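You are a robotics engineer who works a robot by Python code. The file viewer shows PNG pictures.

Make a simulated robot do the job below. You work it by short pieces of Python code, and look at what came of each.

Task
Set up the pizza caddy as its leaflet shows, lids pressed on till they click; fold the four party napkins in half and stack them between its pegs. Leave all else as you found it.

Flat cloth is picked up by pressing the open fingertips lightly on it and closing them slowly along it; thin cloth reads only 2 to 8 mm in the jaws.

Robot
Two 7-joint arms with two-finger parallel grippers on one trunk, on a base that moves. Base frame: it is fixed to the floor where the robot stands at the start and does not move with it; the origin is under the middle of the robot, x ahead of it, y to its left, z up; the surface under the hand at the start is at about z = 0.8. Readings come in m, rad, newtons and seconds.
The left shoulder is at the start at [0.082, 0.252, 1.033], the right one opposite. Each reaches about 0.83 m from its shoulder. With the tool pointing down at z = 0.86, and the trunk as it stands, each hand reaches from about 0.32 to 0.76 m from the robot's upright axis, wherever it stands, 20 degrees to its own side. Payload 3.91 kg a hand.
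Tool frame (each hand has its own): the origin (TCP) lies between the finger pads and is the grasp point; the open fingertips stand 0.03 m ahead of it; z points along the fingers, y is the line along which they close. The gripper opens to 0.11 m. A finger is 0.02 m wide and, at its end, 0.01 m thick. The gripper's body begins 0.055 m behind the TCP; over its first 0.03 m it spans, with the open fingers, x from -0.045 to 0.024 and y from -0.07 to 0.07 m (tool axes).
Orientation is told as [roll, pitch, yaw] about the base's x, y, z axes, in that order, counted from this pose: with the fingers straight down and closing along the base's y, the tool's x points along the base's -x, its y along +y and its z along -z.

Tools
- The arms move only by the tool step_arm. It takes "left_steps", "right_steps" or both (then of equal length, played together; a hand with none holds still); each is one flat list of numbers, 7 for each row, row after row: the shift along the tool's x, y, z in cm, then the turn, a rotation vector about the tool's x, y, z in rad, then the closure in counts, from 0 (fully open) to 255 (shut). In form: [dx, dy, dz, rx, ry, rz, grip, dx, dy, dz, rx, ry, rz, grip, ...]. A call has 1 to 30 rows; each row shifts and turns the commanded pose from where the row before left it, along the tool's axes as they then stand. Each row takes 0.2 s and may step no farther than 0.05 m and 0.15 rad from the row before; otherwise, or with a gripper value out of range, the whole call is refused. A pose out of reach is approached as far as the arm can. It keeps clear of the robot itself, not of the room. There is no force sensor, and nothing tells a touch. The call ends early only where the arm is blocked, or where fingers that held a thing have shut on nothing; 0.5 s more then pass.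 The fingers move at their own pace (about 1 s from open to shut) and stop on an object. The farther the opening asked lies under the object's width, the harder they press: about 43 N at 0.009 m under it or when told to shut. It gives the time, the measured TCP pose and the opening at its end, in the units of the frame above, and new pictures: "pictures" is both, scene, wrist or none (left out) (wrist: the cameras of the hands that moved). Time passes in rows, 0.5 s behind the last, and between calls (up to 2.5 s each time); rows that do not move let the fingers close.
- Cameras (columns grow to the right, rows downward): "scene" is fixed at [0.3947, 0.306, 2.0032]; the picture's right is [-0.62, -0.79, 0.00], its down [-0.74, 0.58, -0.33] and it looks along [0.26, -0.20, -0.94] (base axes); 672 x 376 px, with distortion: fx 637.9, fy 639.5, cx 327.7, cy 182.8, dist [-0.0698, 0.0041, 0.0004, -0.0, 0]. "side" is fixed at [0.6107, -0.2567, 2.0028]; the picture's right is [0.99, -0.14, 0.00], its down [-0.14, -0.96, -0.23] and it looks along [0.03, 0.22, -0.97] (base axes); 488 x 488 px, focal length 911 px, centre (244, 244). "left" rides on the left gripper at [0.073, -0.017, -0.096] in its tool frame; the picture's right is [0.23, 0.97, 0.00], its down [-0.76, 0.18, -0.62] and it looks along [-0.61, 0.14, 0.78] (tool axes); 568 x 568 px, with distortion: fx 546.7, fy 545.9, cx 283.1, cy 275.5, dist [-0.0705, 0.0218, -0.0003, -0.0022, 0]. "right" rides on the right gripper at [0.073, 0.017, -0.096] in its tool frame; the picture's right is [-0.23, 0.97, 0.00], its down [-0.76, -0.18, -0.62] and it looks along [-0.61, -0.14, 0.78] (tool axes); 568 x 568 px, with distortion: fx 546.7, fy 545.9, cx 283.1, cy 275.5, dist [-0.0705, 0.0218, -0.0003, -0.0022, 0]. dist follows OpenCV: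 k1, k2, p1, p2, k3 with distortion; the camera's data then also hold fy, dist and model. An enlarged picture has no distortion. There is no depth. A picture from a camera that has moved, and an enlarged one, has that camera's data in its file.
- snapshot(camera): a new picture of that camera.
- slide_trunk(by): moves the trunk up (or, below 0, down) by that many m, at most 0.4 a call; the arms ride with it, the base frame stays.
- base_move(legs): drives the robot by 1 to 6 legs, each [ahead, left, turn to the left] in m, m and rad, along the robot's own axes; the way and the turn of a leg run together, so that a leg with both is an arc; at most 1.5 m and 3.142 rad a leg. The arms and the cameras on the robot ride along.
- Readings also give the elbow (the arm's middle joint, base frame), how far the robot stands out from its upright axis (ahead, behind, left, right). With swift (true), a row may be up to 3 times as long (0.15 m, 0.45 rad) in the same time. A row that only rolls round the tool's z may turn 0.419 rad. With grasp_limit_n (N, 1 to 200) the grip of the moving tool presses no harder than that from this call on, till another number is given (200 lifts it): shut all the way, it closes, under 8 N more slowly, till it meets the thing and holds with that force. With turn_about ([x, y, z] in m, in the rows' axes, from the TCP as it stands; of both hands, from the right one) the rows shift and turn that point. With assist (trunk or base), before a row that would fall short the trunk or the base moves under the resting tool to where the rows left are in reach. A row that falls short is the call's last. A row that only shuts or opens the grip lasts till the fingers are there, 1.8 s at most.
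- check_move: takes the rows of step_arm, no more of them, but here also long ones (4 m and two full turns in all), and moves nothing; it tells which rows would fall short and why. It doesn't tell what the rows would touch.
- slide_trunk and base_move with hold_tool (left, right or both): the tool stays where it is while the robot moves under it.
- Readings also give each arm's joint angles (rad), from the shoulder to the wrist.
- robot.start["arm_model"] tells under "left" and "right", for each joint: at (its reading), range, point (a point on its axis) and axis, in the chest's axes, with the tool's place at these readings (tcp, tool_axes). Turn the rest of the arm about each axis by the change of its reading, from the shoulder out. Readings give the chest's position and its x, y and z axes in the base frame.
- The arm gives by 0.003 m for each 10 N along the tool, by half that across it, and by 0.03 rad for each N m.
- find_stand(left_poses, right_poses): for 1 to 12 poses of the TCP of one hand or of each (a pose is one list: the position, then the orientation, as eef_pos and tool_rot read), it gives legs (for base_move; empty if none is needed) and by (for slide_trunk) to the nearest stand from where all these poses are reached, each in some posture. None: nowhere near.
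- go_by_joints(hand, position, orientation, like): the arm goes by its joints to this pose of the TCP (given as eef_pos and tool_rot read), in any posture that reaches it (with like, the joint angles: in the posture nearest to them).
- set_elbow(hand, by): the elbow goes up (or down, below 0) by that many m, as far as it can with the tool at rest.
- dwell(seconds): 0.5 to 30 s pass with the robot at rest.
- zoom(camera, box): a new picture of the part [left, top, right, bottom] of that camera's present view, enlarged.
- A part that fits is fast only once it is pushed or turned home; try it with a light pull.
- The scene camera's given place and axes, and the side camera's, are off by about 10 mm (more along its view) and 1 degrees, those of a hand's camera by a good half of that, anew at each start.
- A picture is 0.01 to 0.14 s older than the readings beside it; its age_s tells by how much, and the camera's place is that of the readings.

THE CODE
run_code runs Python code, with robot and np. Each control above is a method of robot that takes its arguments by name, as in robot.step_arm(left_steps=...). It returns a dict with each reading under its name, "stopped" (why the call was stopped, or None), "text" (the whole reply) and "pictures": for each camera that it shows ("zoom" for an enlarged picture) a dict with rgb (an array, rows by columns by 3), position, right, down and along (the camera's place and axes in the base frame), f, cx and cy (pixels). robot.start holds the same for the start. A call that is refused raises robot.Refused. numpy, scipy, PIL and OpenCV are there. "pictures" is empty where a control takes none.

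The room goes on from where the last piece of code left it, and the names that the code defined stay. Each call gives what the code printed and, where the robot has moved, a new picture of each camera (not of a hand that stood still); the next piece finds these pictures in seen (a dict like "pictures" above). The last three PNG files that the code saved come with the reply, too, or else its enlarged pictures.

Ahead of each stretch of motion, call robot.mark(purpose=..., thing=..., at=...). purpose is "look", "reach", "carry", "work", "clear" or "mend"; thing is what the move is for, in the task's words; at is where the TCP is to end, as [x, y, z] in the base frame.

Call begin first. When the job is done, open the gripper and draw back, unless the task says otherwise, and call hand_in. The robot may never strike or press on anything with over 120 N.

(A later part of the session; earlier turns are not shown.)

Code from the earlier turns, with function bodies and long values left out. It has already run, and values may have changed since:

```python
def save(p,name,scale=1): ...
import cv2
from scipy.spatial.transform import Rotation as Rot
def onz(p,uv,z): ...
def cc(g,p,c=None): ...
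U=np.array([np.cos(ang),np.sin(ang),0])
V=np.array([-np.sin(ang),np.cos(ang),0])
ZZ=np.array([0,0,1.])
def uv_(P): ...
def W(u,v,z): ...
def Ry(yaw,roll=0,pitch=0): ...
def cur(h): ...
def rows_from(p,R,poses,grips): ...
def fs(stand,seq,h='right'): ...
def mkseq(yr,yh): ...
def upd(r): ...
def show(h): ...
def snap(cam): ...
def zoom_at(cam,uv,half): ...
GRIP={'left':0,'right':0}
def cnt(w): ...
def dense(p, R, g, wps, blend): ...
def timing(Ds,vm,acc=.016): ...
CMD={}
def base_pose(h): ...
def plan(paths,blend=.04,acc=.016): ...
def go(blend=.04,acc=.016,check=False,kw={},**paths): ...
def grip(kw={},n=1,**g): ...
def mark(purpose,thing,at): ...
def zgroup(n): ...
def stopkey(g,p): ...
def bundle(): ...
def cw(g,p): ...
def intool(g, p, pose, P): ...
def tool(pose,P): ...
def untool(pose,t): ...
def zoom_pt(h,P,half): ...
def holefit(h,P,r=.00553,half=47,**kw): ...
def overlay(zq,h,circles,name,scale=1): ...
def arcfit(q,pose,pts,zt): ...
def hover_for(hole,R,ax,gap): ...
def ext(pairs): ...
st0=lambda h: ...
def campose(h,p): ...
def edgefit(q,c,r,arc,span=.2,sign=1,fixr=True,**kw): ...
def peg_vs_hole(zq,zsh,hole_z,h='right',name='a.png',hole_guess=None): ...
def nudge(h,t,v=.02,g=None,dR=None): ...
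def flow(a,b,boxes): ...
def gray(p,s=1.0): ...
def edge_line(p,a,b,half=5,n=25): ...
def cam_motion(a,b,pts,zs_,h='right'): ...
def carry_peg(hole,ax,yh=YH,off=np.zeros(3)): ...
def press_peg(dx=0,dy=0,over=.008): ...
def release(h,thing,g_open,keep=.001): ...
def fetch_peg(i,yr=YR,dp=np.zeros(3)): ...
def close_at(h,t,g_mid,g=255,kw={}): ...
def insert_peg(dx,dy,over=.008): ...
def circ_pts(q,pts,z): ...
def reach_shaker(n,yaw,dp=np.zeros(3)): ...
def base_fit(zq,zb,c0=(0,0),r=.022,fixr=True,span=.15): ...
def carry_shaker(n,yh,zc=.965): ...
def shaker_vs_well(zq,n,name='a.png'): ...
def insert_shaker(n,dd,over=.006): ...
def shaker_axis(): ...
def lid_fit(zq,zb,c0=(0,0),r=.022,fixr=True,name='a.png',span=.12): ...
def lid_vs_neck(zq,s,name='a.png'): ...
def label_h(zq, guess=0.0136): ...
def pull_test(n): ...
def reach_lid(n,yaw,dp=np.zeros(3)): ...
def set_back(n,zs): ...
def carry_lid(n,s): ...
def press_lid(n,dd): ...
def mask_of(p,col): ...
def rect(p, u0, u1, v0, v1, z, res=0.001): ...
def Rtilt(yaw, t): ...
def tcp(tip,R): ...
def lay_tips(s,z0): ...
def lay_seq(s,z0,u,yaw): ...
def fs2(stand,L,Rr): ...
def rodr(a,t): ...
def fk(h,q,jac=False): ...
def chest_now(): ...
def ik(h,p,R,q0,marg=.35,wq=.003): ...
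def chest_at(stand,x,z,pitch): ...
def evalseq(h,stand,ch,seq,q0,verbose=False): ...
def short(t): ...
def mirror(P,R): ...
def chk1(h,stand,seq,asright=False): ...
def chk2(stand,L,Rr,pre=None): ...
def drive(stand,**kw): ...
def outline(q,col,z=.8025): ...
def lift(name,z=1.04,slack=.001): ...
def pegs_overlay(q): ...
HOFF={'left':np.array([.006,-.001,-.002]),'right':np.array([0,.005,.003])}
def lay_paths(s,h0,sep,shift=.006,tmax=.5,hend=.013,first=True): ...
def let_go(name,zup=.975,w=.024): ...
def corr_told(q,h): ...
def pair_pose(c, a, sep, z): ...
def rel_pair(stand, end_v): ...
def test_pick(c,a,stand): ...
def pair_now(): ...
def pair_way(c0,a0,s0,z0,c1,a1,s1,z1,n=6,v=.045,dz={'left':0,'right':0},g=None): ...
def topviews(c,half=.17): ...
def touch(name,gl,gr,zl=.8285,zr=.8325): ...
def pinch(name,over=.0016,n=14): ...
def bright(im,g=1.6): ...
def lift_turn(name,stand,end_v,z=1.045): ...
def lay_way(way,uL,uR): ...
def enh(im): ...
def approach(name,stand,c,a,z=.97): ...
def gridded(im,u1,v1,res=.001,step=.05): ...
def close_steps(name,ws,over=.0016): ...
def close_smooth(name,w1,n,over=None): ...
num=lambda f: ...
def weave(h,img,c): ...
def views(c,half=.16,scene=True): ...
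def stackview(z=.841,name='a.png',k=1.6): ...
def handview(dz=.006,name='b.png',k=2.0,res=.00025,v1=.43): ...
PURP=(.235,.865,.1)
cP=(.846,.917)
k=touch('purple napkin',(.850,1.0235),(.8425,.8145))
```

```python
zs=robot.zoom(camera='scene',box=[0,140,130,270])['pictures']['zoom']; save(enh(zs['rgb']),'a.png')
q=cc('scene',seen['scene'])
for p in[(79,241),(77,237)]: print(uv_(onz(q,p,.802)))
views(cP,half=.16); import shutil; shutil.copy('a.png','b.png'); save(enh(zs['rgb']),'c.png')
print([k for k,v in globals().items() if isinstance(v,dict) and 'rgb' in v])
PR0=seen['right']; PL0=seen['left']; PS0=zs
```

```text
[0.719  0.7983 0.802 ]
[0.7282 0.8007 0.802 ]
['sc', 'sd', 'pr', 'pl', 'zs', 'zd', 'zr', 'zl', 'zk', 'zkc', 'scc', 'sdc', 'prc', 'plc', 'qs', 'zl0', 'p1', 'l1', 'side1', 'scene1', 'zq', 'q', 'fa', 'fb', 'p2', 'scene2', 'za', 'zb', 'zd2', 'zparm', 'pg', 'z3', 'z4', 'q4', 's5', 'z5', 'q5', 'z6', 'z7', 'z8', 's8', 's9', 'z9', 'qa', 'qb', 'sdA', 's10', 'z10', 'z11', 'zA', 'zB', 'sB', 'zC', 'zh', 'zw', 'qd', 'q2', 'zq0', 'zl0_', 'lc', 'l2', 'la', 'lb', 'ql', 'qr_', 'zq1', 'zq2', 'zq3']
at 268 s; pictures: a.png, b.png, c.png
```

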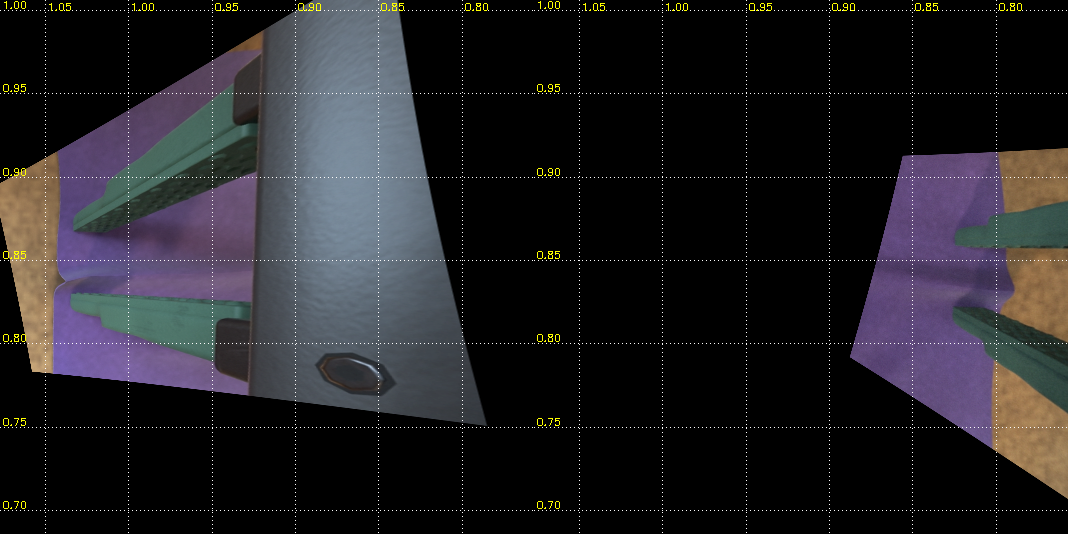

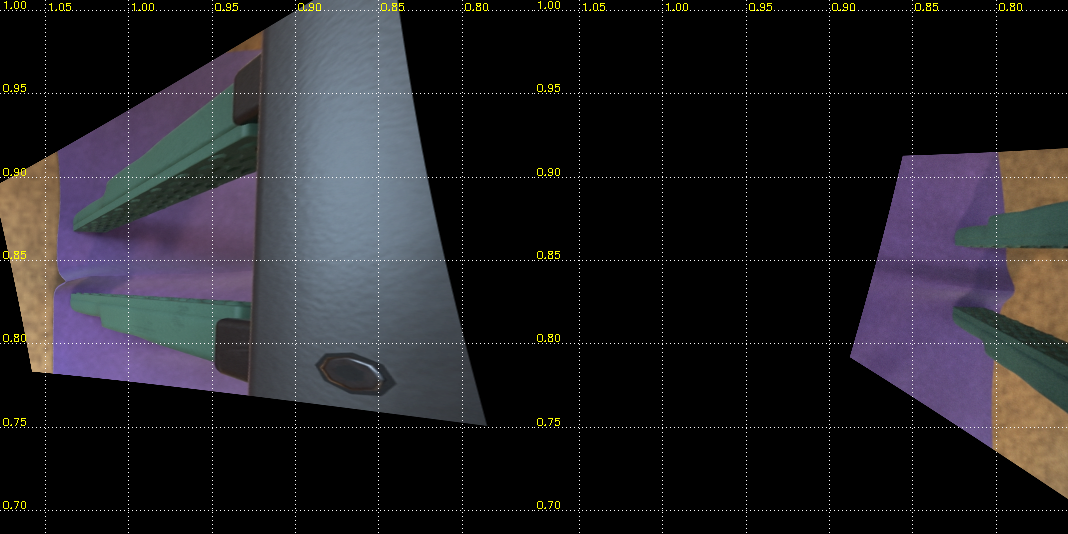

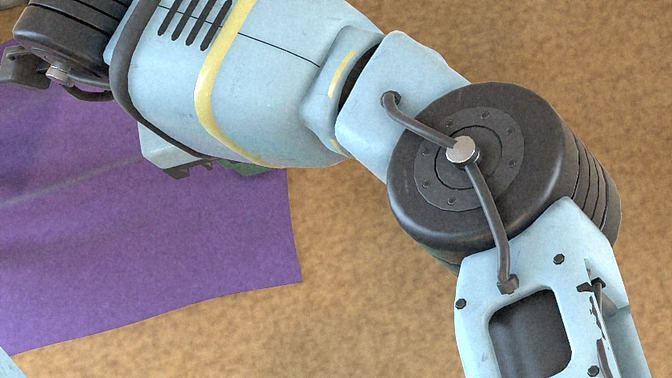

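```python
def patchpair(p0,p1,h,u0,u1,v0,v1,res=.0002,m=.012):
    z=.8025+HOFF[h][2]
    A=rect(cc(h,p0),u0,u1,v0,v1,z,res).astype(np.float32).sum(2); B=rect(cc(h,p1),u0-m,u1+m,v0-.004,v1+.004,z,res).astype(np.float32).sum(2)
    f=lambda x: cv2.GaussianBlur(x,(0,0),2.5)-cv2.GaussianBlur(x,(0,0),14)
    M=cv2.matchTemplate(f(B),f(A),cv2.TM_CCOEFF_NORMED); y,x=np.unravel_index(M.argmax(),M.shape)
    return round((m-y*res)*1000,1),round((.004-x*res)*1000,1),round(float(M.max()),2)
def track(L0,R0,L1,R1):
    print('left near',patchpair(L0,L1,'left',.785,.808,1.022,1.040,m=.008),'far',patchpair(L0,L1,'left',.895,.912,1.026,1.038,m=.008))
    print('right near',patchpair(R0,R1,'right',.785,.815,.832,.865),'far',patchpair(R0,R1,'right',.872,.900,.828,.852))
close_steps('purple napkin',[.030],over=.003)
PL1,PR1=snap('left'),snap('right'); track(PL0,PR0,PL1,PR1)
```

```text
left uvz [0.8489 1.0241 0.8307] rpy [ 0.002   0.     -1.6056] open 0.0302 q [1.911, 0.421, -1.792, 1.159, 1.585, -1.286, -0.869] t 269.0
right uvz [0.8409 0.8153 0.8342] rpy [-0.005   0.002  -1.6106] open 0.0299 q [1.845, 0.056, -1.674, 0.93, -1.641, 1.377, -0.634] t 269.0
left near (np.float64(2.6), np.float64(0.0), 0.92) far (np.float64(-1.2), np.float64(0.0), 0.82)
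right near (np.float64(3.0), np.float64(0.2), 0.75) far (np.float64(-1.0), np.float64(0.2), 0.8)
at 269 s; pictures: scene, right, left, side, a.png
```

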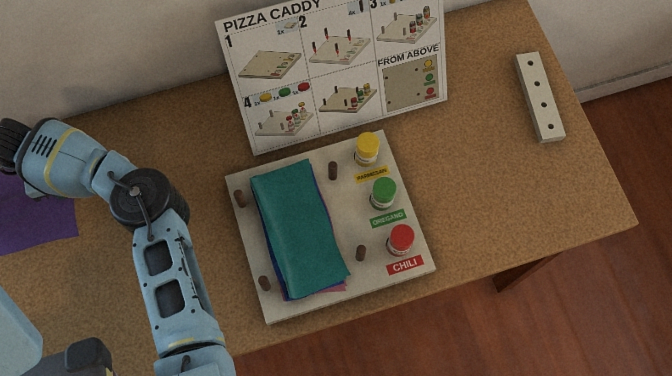

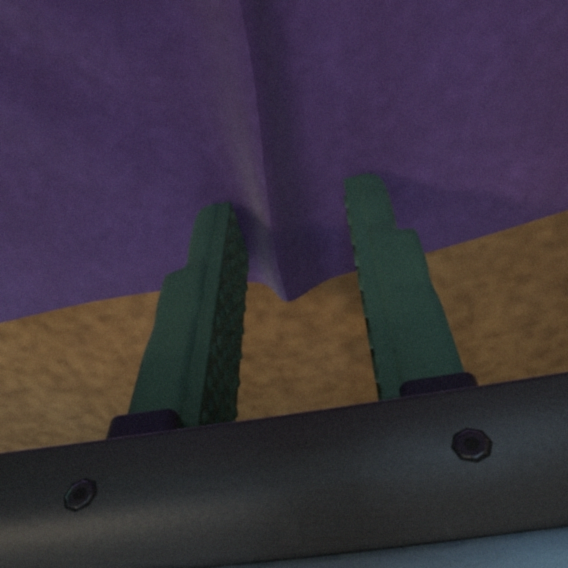

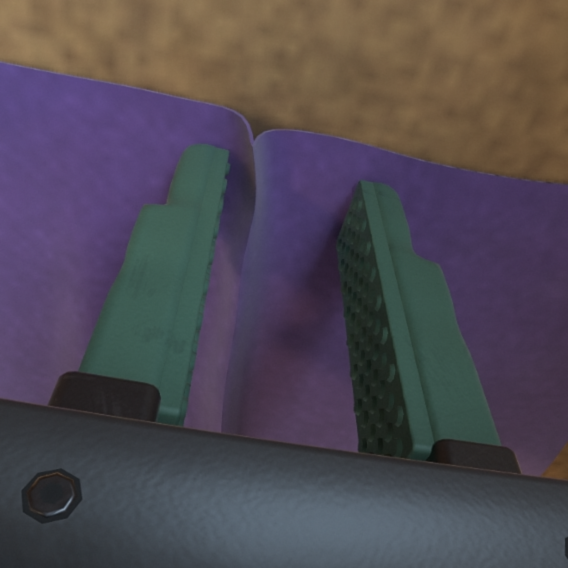

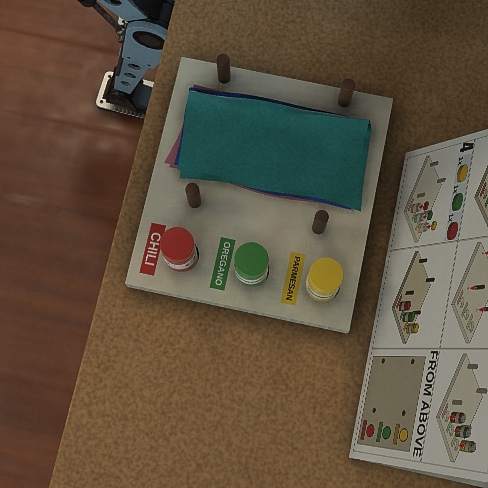

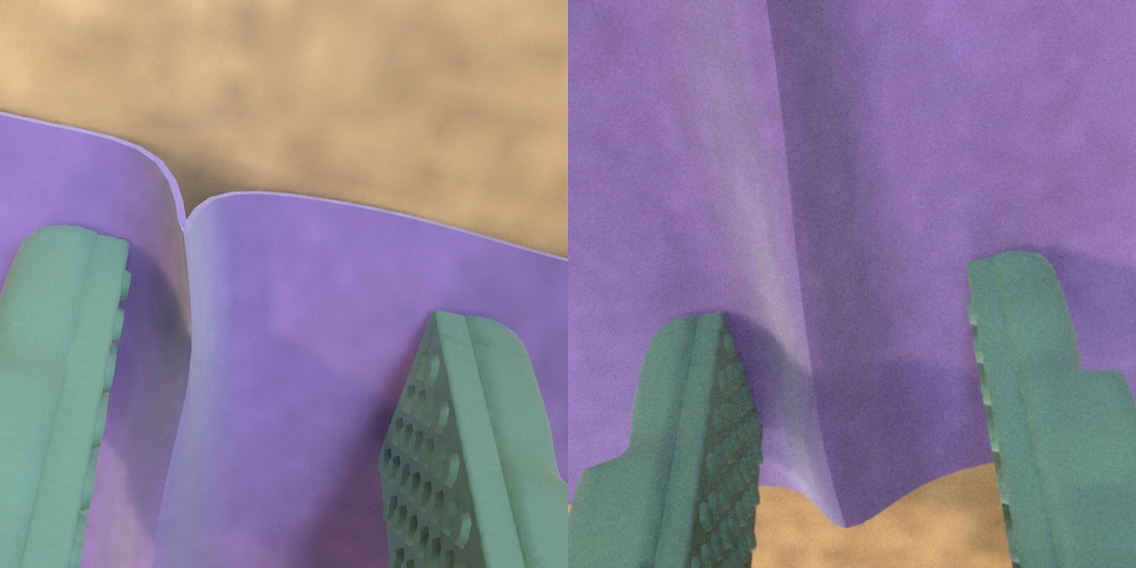

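```python
rows={}
for h in('left','right'):
    p,R_=CMD[h]; tip=p+R_@[0,0,.03]; R2=Rot.from_rotvec(.018*V).as_matrix()@R_; p2=tcp(tip,R2)
    rows[h+'_steps']=rows_from(p,R_,[(p2,R2),(p2,R2),(p2,R2)],np.array([GRIP[h],round(cnt(.025)),round(cnt(.020))],float)); CMD[h]=(p2,R2); GRIP[h]=round(cnt(.020))
mark('work','purple napkin',CMD['right'][0]); r=upd(robot.step_arm(**rows)); show('left'); show('right')
PL2,PR2=snap('left'),snap('right'); track(PL1,PR1,PL2,PR2)
save(enh(np.hstack([zoom_at('left',(295,170),120)['rgb'],zoom_at('right',(290,190),130)['rgb']])),'a.png')
```

```text
left uvz [0.8514 1.0237 0.8308] rpy [-0.011   0.002  -1.6046] open 0.02 q [1.909, 0.408, -1.789, 1.133, 1.593, -1.3, -0.883] t 269.9
right uvz [0.8433 0.8155 0.8341] rpy [-0.017   0.     -1.6096] open 0.0191 q [1.843, 0.042, -1.67, 0.895, -1.63, 1.389, -0.656] t 269.9
left near (np.float64(3.2), np.float64(-0.2), 0.9) far (np.float64(-2.0), np.float64(0.0), 0.85)
right near (np.float64(3.4), np.float64(-0.4), 0.7) far (np.float64(-1.0), np.float64(0.4), 0.81)
at 270 s; pictures: scene, right, left, side, a.png
```

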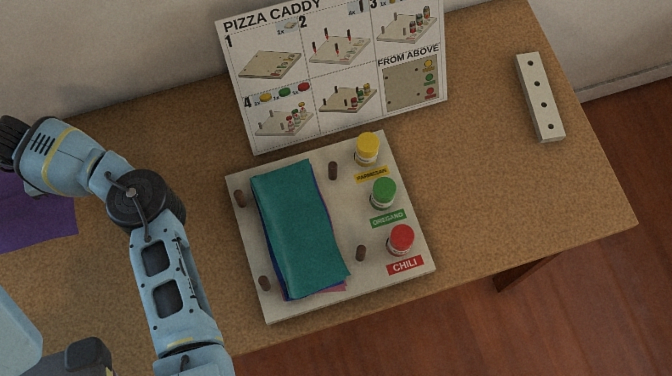

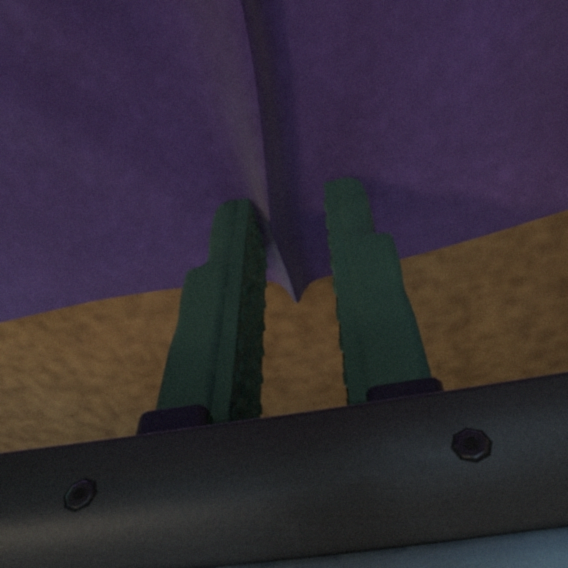

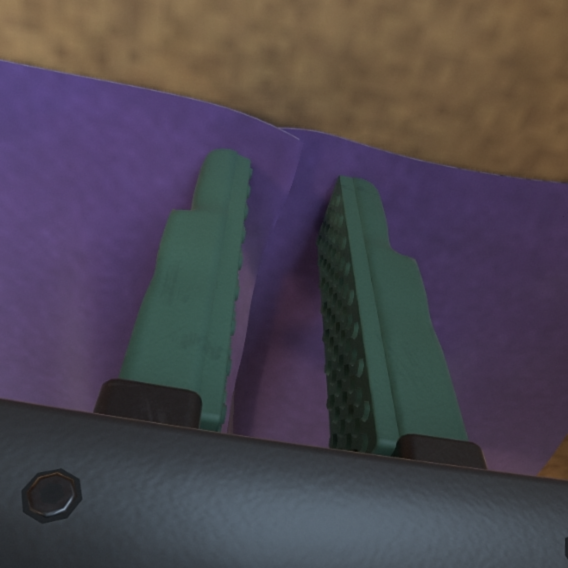

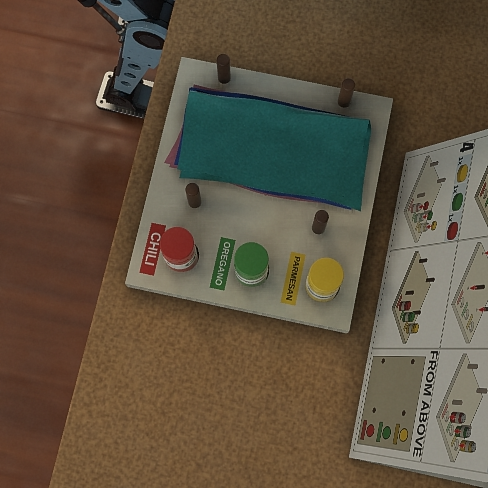

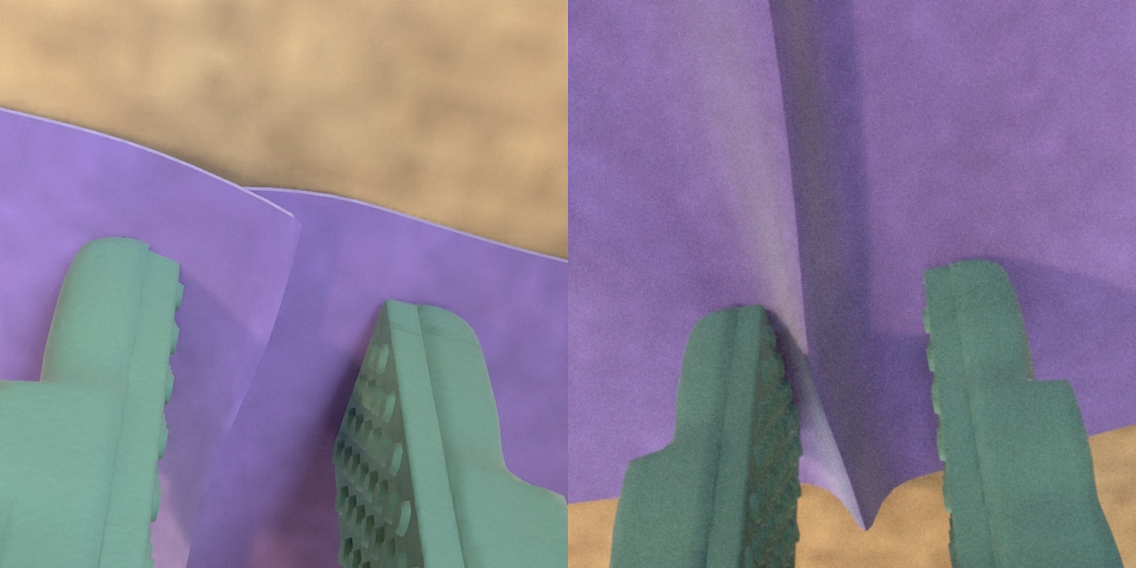

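```python
close_steps('purple napkin',[.0165,.013,0],over=.0025)
PL3,PR3=snap('left'),snap('right'); track(PL2,PR2,PL3,PR3)
q=cc('scene',snap('scene')); zs=robot.zoom(camera='scene',box=[0,140,130,270])['pictures']['zoom']; print(uv_(onz(cc('scene',PS0),(302,281),.802)))
save(enh(zs['rgb']),'c.png')
```

```text
left uvz [0.8503 1.0235 0.8326] rpy [-0.012   0.     -1.6086] open 0.0067 q [1.911, 0.412, -1.785, 1.136, 1.595, -1.304, -0.885] t 275.9
right uvz [0.8418 0.8155 0.834 ] rpy [-0.012   0.     -1.6106] open 0.002 q [1.845, 0.049, -1.672, 0.911, -1.635, 1.384, -0.644] t 275.9
left near (np.float64(3.6), np.float64(-1.2), 0.83) far (np.float64(-0.8), np.float64(0.0), 0.63)
right near (np.float64(6.6), np.float64(-1.0), 0.66) far (np.float64(-3.0), np.float64(0.2), 0.79)
[0.7264 0.7966 0.802 ]
at 276 s; pictures: scene, right, left, side, a.png, c.png
```

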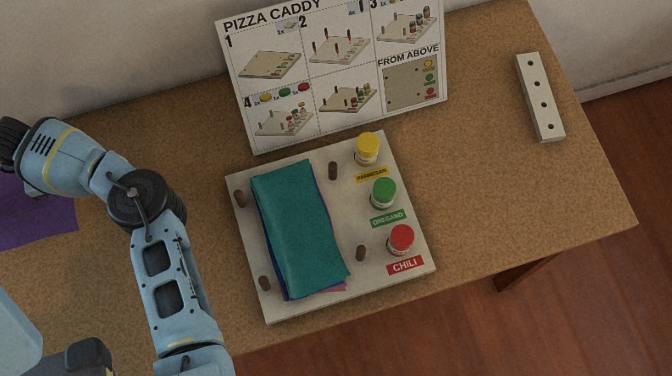

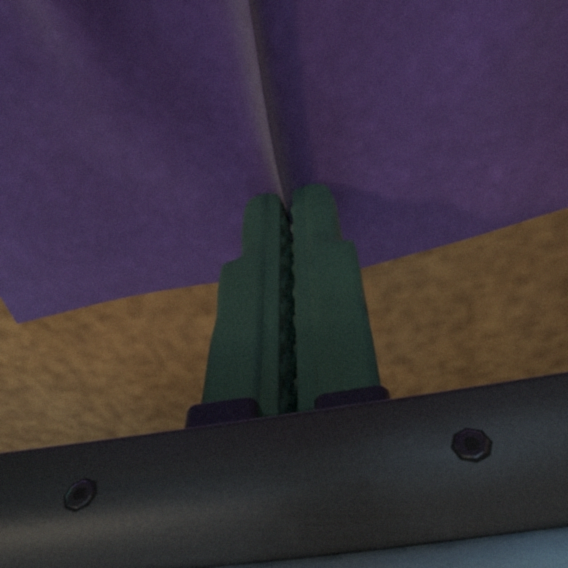

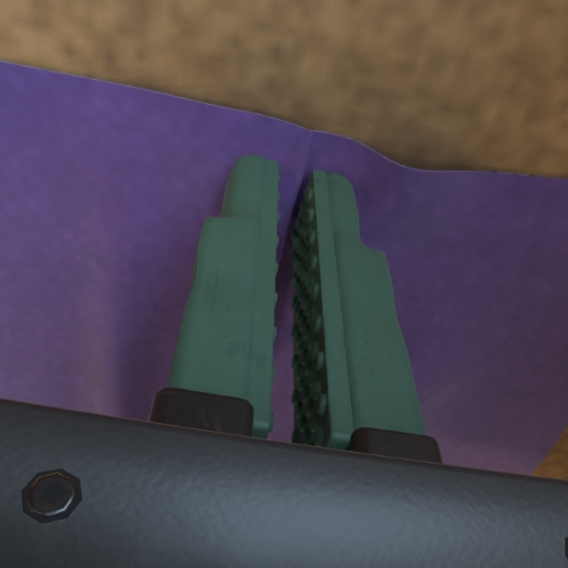

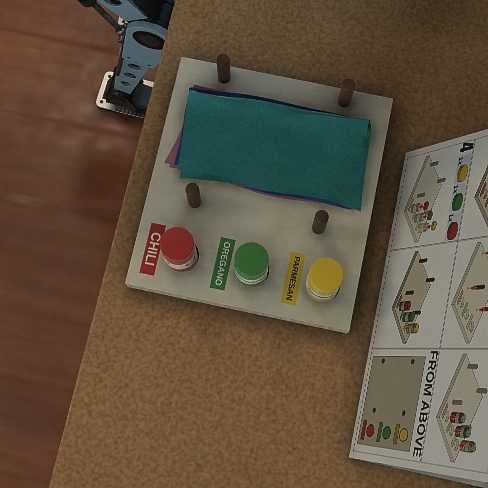

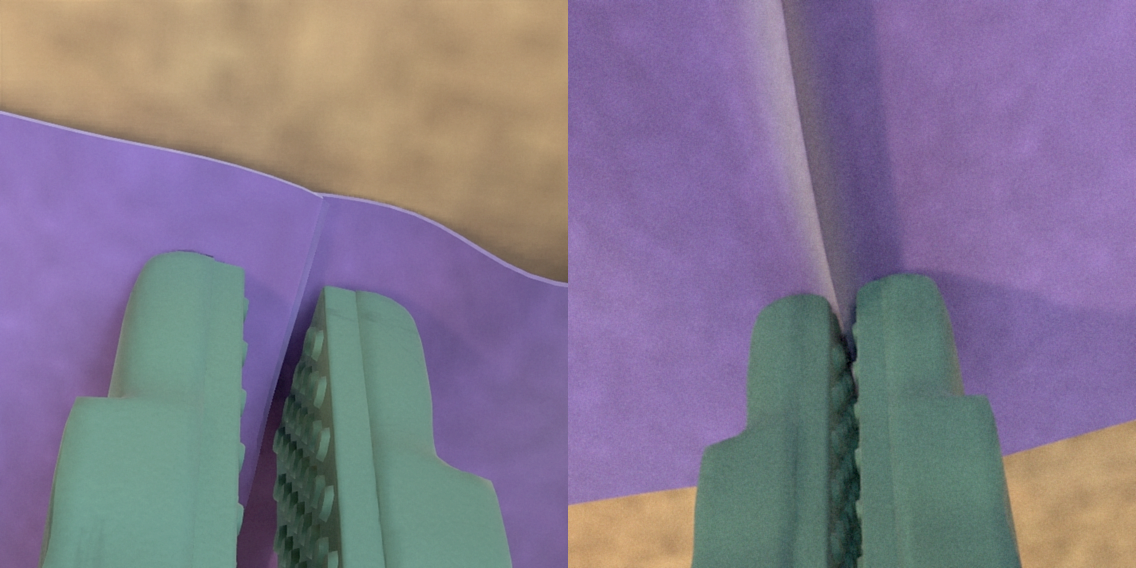

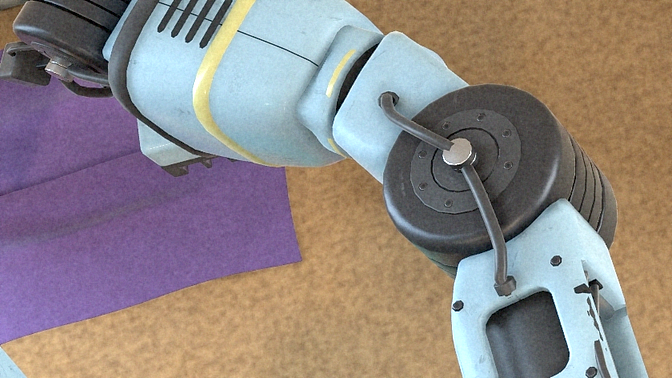

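```python
q=cc('scene',zs); A=gridded(rect(q,.68,1.0,.76,1.08,.803,.0006),1.0,1.08,.0006)
save(bright(A,1.6),'b.png')
views(cP,half=.16)
print('right near corner',uv_(onz(cc('right',PR3),(18,322),.8025+.003)))
print('left crest end',uv_(onz(cc('left',PL3),(311,130),.8025)), 'left far edge',uv_(onz(cc('left',PL3),(550,452),.8005)))
zl=robot.zoom(camera='left',box=[200,100,400,300])['pictures']['zoom']; save(enh(zl['rgb']),'c.png')
```

```text
right near corner [0.7418 0.7997 0.8055]
left crest end [0.8514 1.0426 0.8025] left far edge [0.9723 0.9344 0.8005]
at 276 s; pictures: b.png, a.png, c.png
```

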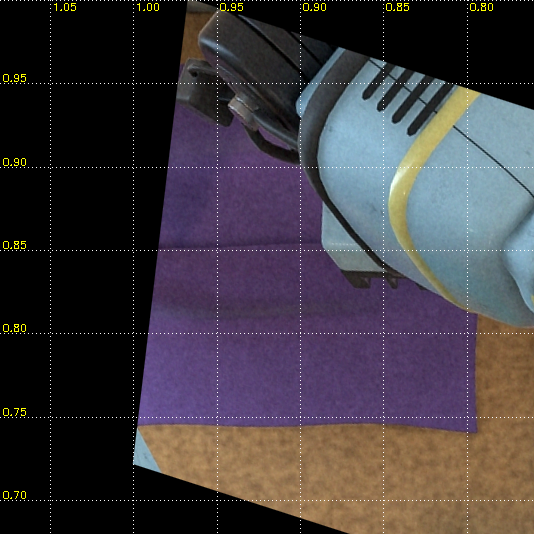

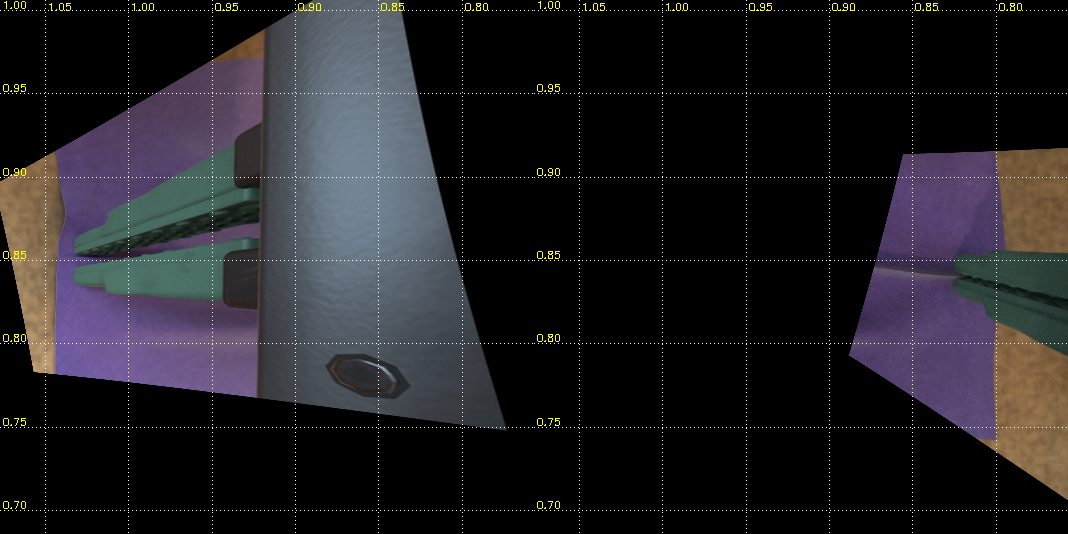

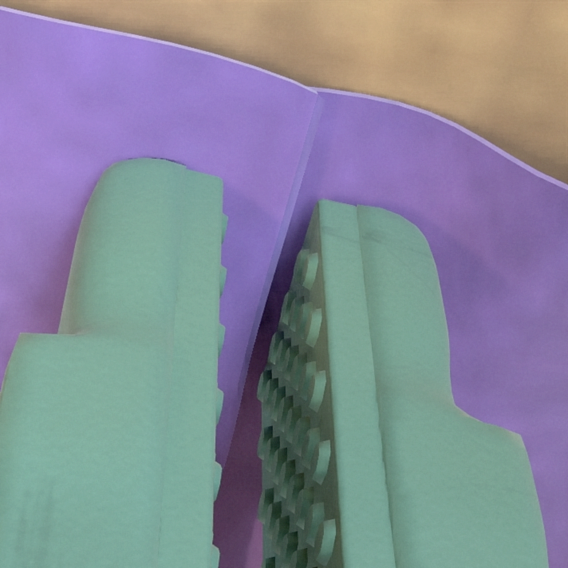

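```python
p,R_=CMD['left']; aL=np.arctan2(1.0235-.8145,.850-.8425); RLp=Rot.from_rotvec(.008*V).as_matrix()@Ry(aL-np.pi)
p1=np.r_[p[:2],.8350]; p2=W(.847,1.0235,.841)
rows=rows_from(p,R_,[(p1,R_),(p2,RLp),(p2,RLp)],np.array([round(cnt(.014)),round(cnt(.03)),round(cnt(.042))],float))
mark('mend','purple napkin',p2); r=upd(robot.step_arm(left_steps=rows)); CMD['left']=(p2,RLp); GRIP['left']=round(cnt(.042)); show('left'); show('right')
save(enh(zoom_at('left',(295,190),170)['rgb']),'c.png')
```

```text
left uvz [0.8464 1.0241 0.8417] rpy [-0.005  -0.002  -1.6086] open 0.0415 q [1.927, 0.435, -1.78, 1.187, 1.588, -1.311, -0.86] t 277.1
right uvz [0.8419 0.8154 0.834 ] rpy [-0.014   0.     -1.6106] open 0.002 q [1.845, 0.049, -1.672, 0.913, -1.635, 1.386, -0.644] t 277.1
at 277 s; pictures: scene, left, side, c.png
```

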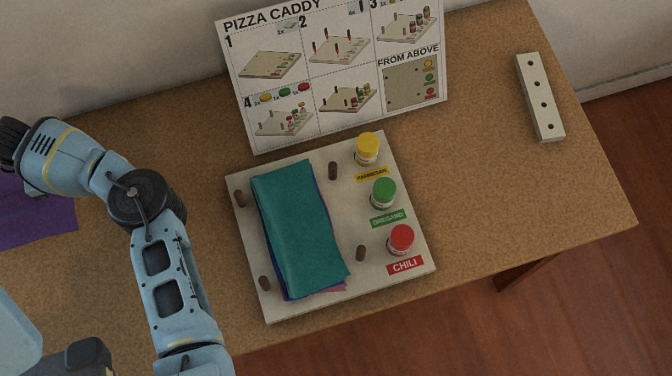

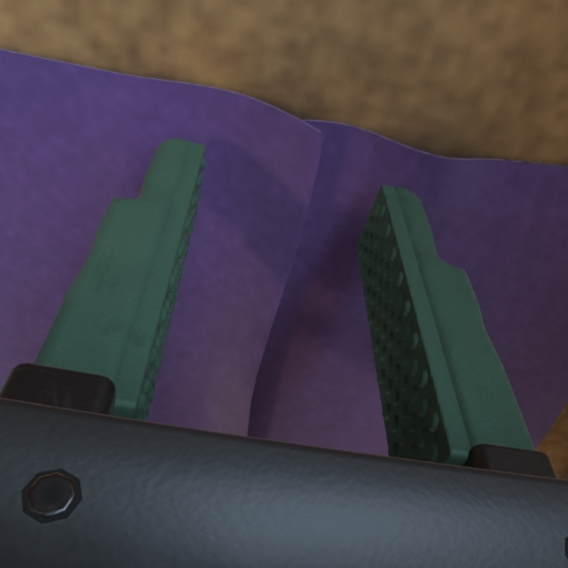

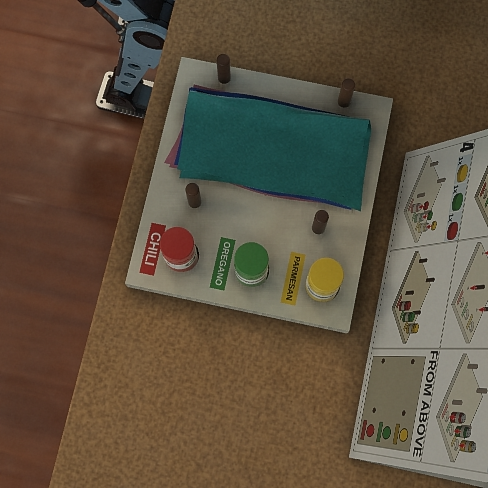

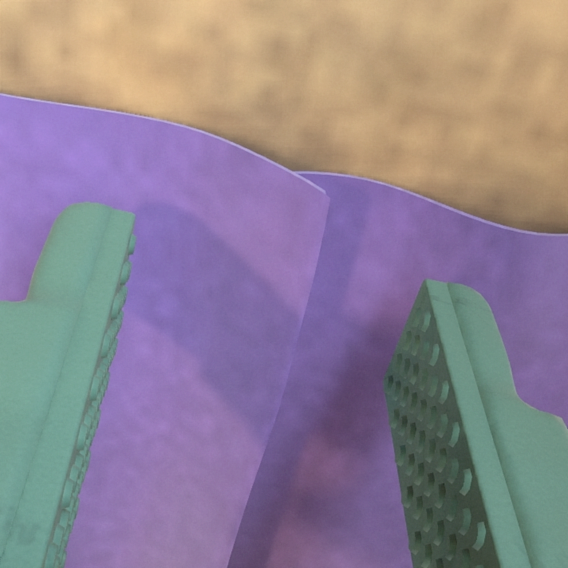

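```python
pA=tcp(W(.8495,1.0235,.7972),RLp)
mark('mend','purple napkin',pA)
go(left=[(pA+[0,0,.005],RLp,None,.008),(pA,RLp,None,.005)],blend=.003,acc=.008)
PLa=snap('left')
rows=[]
for w in(.046,.0505,.055,.0595): rows+=[0,0,0,0,0,0,round(cnt(w))]
r=upd(robot.step_arm(left_steps=rows)); GRIP['left']=rows[-1]; show('left'); show('right')
PLb=snap('left')
print('near',patchpair(PLa,PLb,'left',.785,.805,1.024,1.040,m=.014),'far',patchpair(PLa,PLb,'left',.893,.905,1.028,1.039,m=.014))
save(enh(zoom_at('left',(295,190),190)['rgb']),'c.png')
```

```text
left uvz [0.8491 1.0246 0.8309] rpy [-0.004   0.     -1.6086] open 0.0412 q [1.904, 0.421, -1.778, 1.152, 1.58, -1.297, -0.878] t 277.9
   rows 3 err mm [-0.6  1.1  3.7]
left uvz [0.8495 1.0242 0.8309] rpy [-0.002   0.005  -1.6086] open 0.0589 q [1.904, 0.417, -1.78, 1.15, 1.576, -1.3, -0.874] t 279.3
right uvz [0.8417 0.8154 0.834 ] rpy [-0.012   0.     -1.6096] open 0.002 q [1.843, 0.049, -1.672, 0.911, -1.635, 1.384, -0.644] t 279.3
near (np.float64(0.0), np.float64(-0.4), 0.67) far (np.float64(10.4), np.float64(-4.0), 0.38)
at 279 s; pictures: scene, left, side, c.png
```

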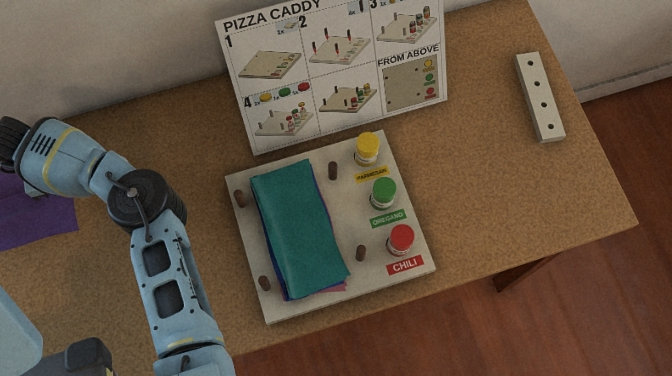

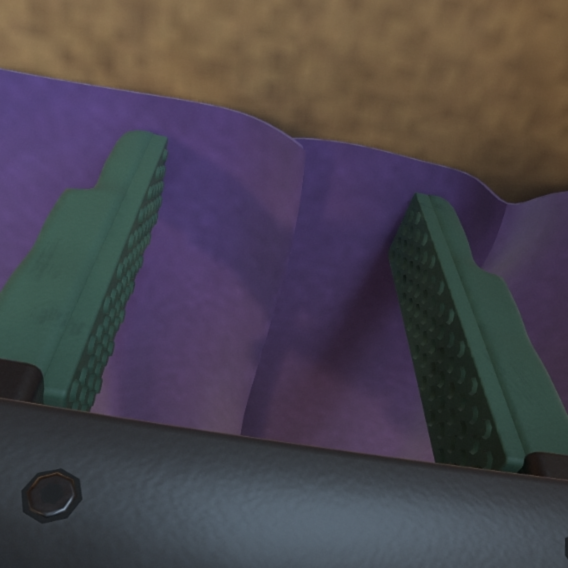

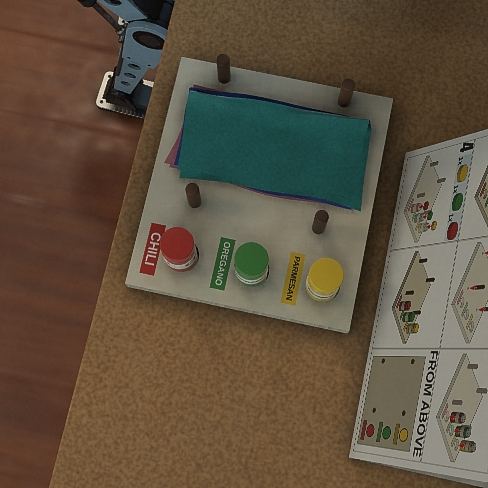

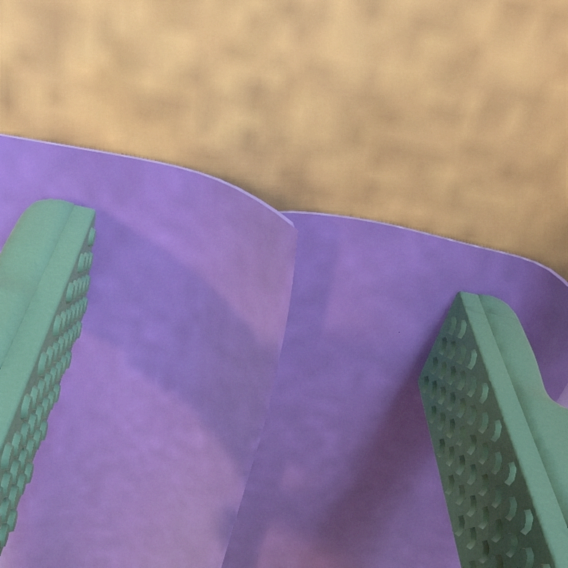

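```python
p,R_=CMD['left']; poses=[(p+U*.0024*i,R_) for i in range(1,6)]; gs=np.array([round(cnt(.0595+.0044*i)) for i in range(1,6)],float)
rows=rows_from(p,R_,poses,gs); mark('mend','purple napkin',poses[-1][0])
r=upd(robot.step_arm(left_steps=rows)); GRIP['left']=gs[-1]; CMD['left']=poses[-1]; show('left'); show('right')
PLc=snap('left')
print('near',patchpair(PLb,PLc,'left',.795,.808,1.030,1.042,m=.014))
views(cP,half=.16)
zs=robot.zoom(camera='scene',box=[0,140,130,270])['pictures']['zoom']; q=cc('scene',zs); save(bright(gridded(rect(q,.68,1.0,.76,1.08,.803,.0006),1.0,1.08,.0006),1.6),'b.png')
```

```text
left uvz [0.8611 1.0242 0.8308] rpy [-0.004   0.002  -1.6066] open 0.0809 q [1.897, 0.384, -1.766, 1.07, 1.587, -1.307, -0.922] t 280.7
right uvz [0.8417 0.8154 0.834 ] rpy [-0.011   0.     -1.6096] open 0.002 q [1.843, 0.049, -1.672, 0.911, -1.635, 1.384, -0.644] t 280.7
near (np.float64(1.6), np.float64(0.0), 0.53)
at 281 s; pictures: scene, left, side, a.png, b.png
```

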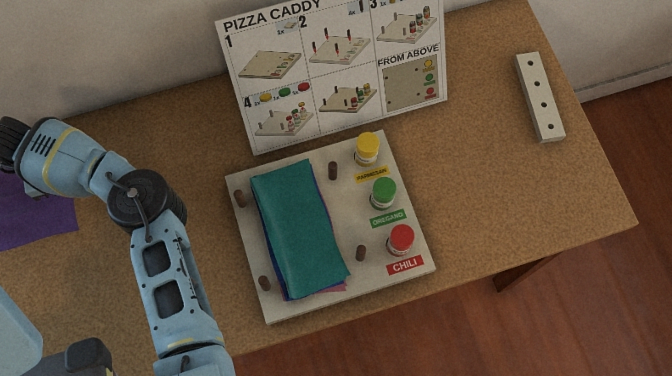

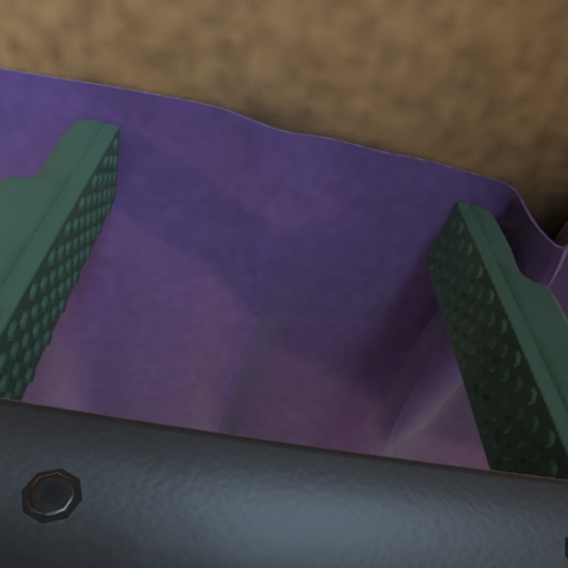

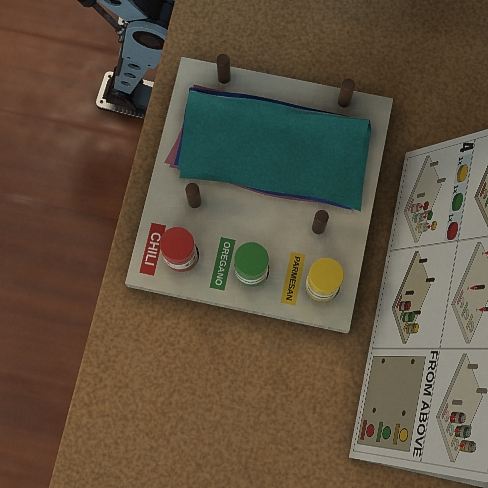

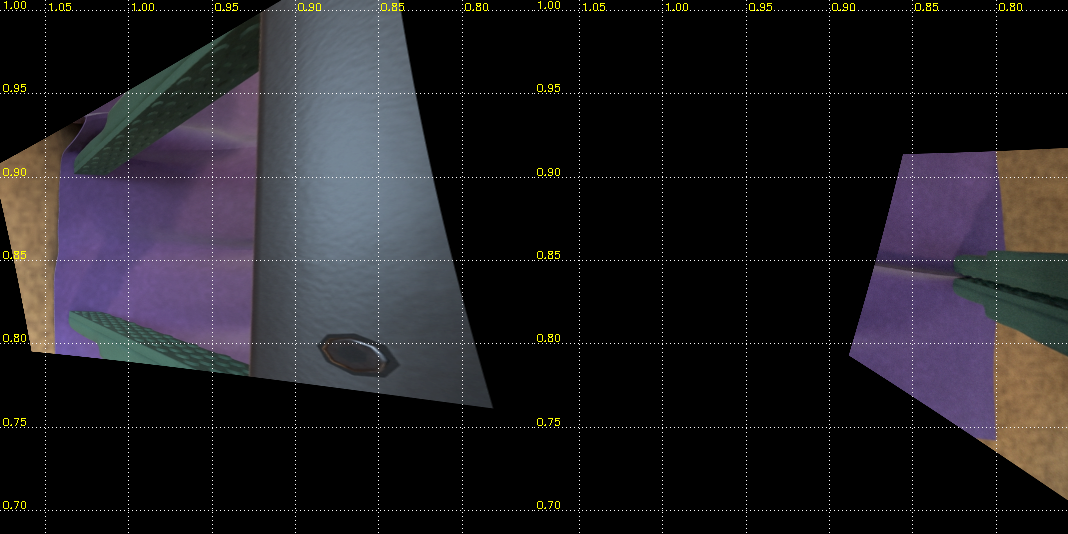

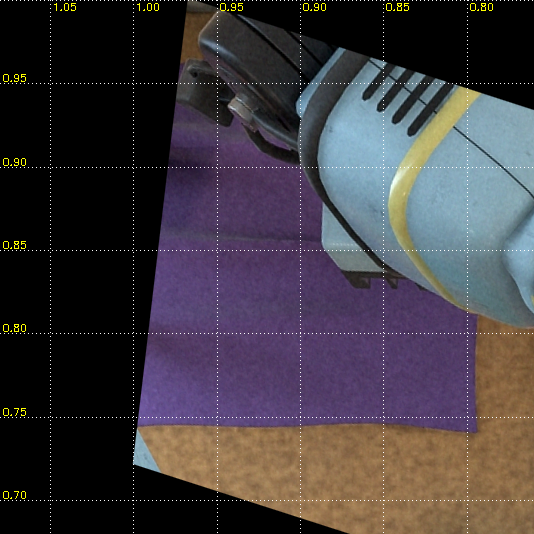

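```python
R0p=Ry(aL-np.pi)
def poseF(F,th,w,far=1):
    R_=Rot.from_rotvec(th*V).as_matrix()@R0p; return tcp(F-far*(w/2)*(U*np.cos(th)-ZZ*np.sin(th)),R_),R_
F=W(.9022,1.0235,.7975); N=W(.8502,1.0235,.7975)
seq=[(F,.05,.080,1),(F,.09,.074,1),(F,.10,.066,1),(F,.10,.058,1),(F,.06,.052,1),(F,.008,.052,1)]+[(N,.008,w,-1) for w in(.0472,.0425,.0378,.033)]
poses=[poseF(*s) for s in seq]; gs=np.array([round(cnt(s[2])) for s in seq],float)
rows=rows_from(*CMD['left'],poses,gs); mark('mend','purple napkin',poses[-1][0])
r=upd(robot.step_arm(left_steps=rows)); GRIP['left']=gs[-1]; CMD['left']=poses[-1]; show('left'); show('right')
PLd=snap('left')
print('near',patchpair(PLc,PLd,'left',.800,.809,1.034,1.043,m=.014))
save(enh(zoom_at('left',(295,190),170)['rgb']),'c.png'); views(cP,half=.16)
```

```text
left uvz [0.8698 1.024  0.8309] rpy [ 0.002   0.005  -1.6066] open 0.0328 q [1.902, 0.356, -1.792, 1.016, 1.611, -1.293, -0.951] t 283.0
right uvz [0.8418 0.8155 0.8339] rpy [-0.014   0.     -1.6096] open 0.002 q [1.841, 0.047, -1.672, 0.908, -1.635, 1.384, -0.646] t 283.0
near (np.float64(14.0), np.float64(-2.2), 0.54)
at 283 s; pictures: scene, left, side, c.png, a.png
```

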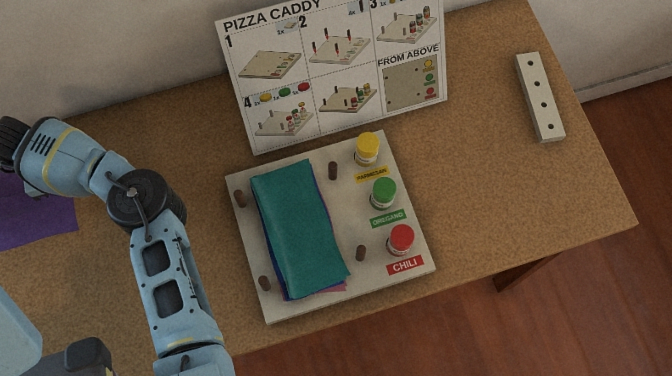

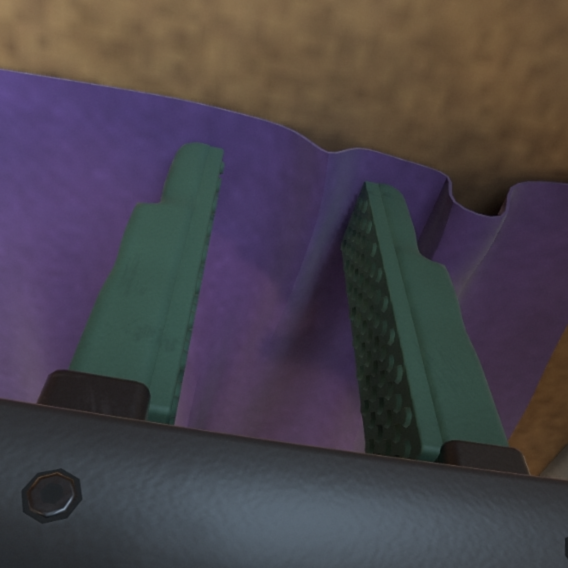

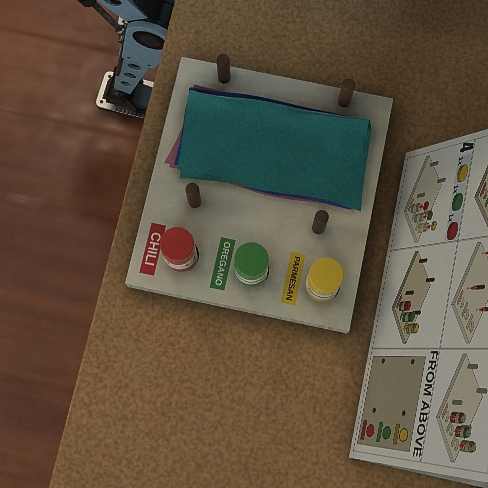

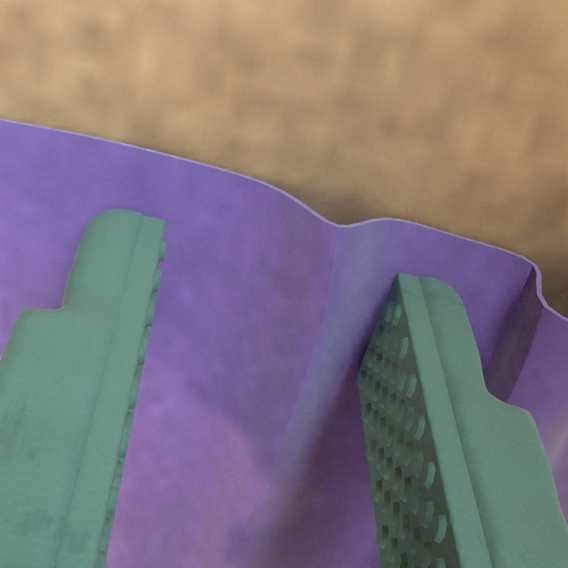

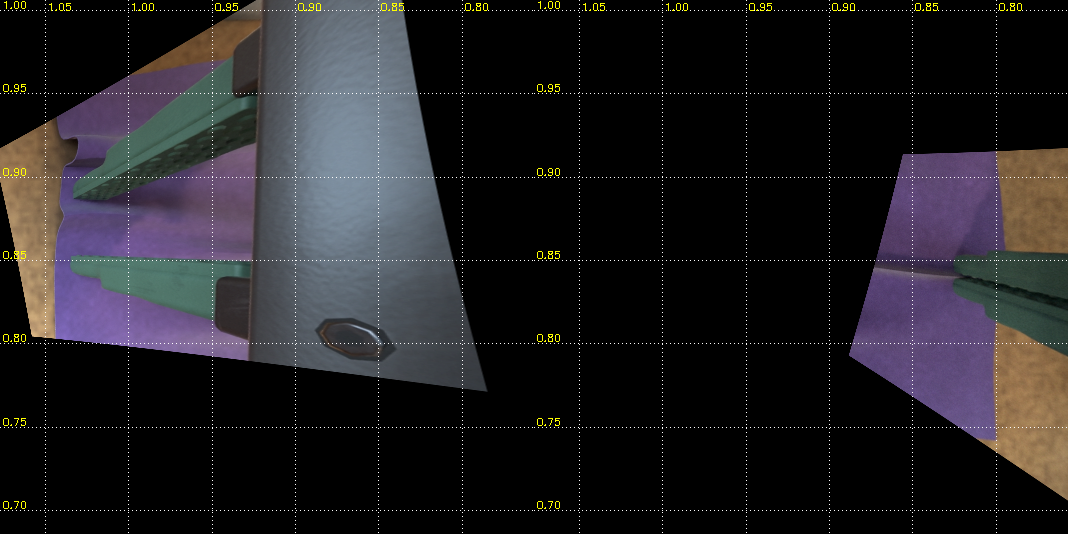

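```python
p,R_=CMD['left']; R2=Rot.from_rotvec(.010*V).as_matrix()@R0p
p2=W(.8695,1.0235,.8294)
ws=[.033,.0295,.026,.0225]
rows=rows_from(p,R_,[(p2,R2)]*4,np.array([round(cnt(w)) for w in ws],float)); mark('work','purple napkin',p2)
r=upd(robot.step_arm(left_steps=rows)); GRIP['left']=rows[-1]; CMD['left']=(p2,R2); show('left')
PLe=snap('left')
print('near',patchpair(PLd,PLe,'left',.812,.832,1.026,1.041,m=.008),'far',patchpair(PLd,PLe,'left',.93,.95,.995,1.012,m=.008))
save(enh(zoom_at('left',(320,190),170)['rgb']),'c.png')
```

```text
left uvz [0.87   1.0244 0.831 ] rpy [-0.002   0.     -1.6046] open 0.0223 q [1.901, 0.356, -1.787, 1.009, 1.616, -1.295, -0.956] t 284.3
near (np.float64(-0.4), np.float64(0.4), 0.9) far (np.float64(-0.2), np.float64(0.0), 0.63)
at 284 s; pictures: scene, left, side, c.png
```

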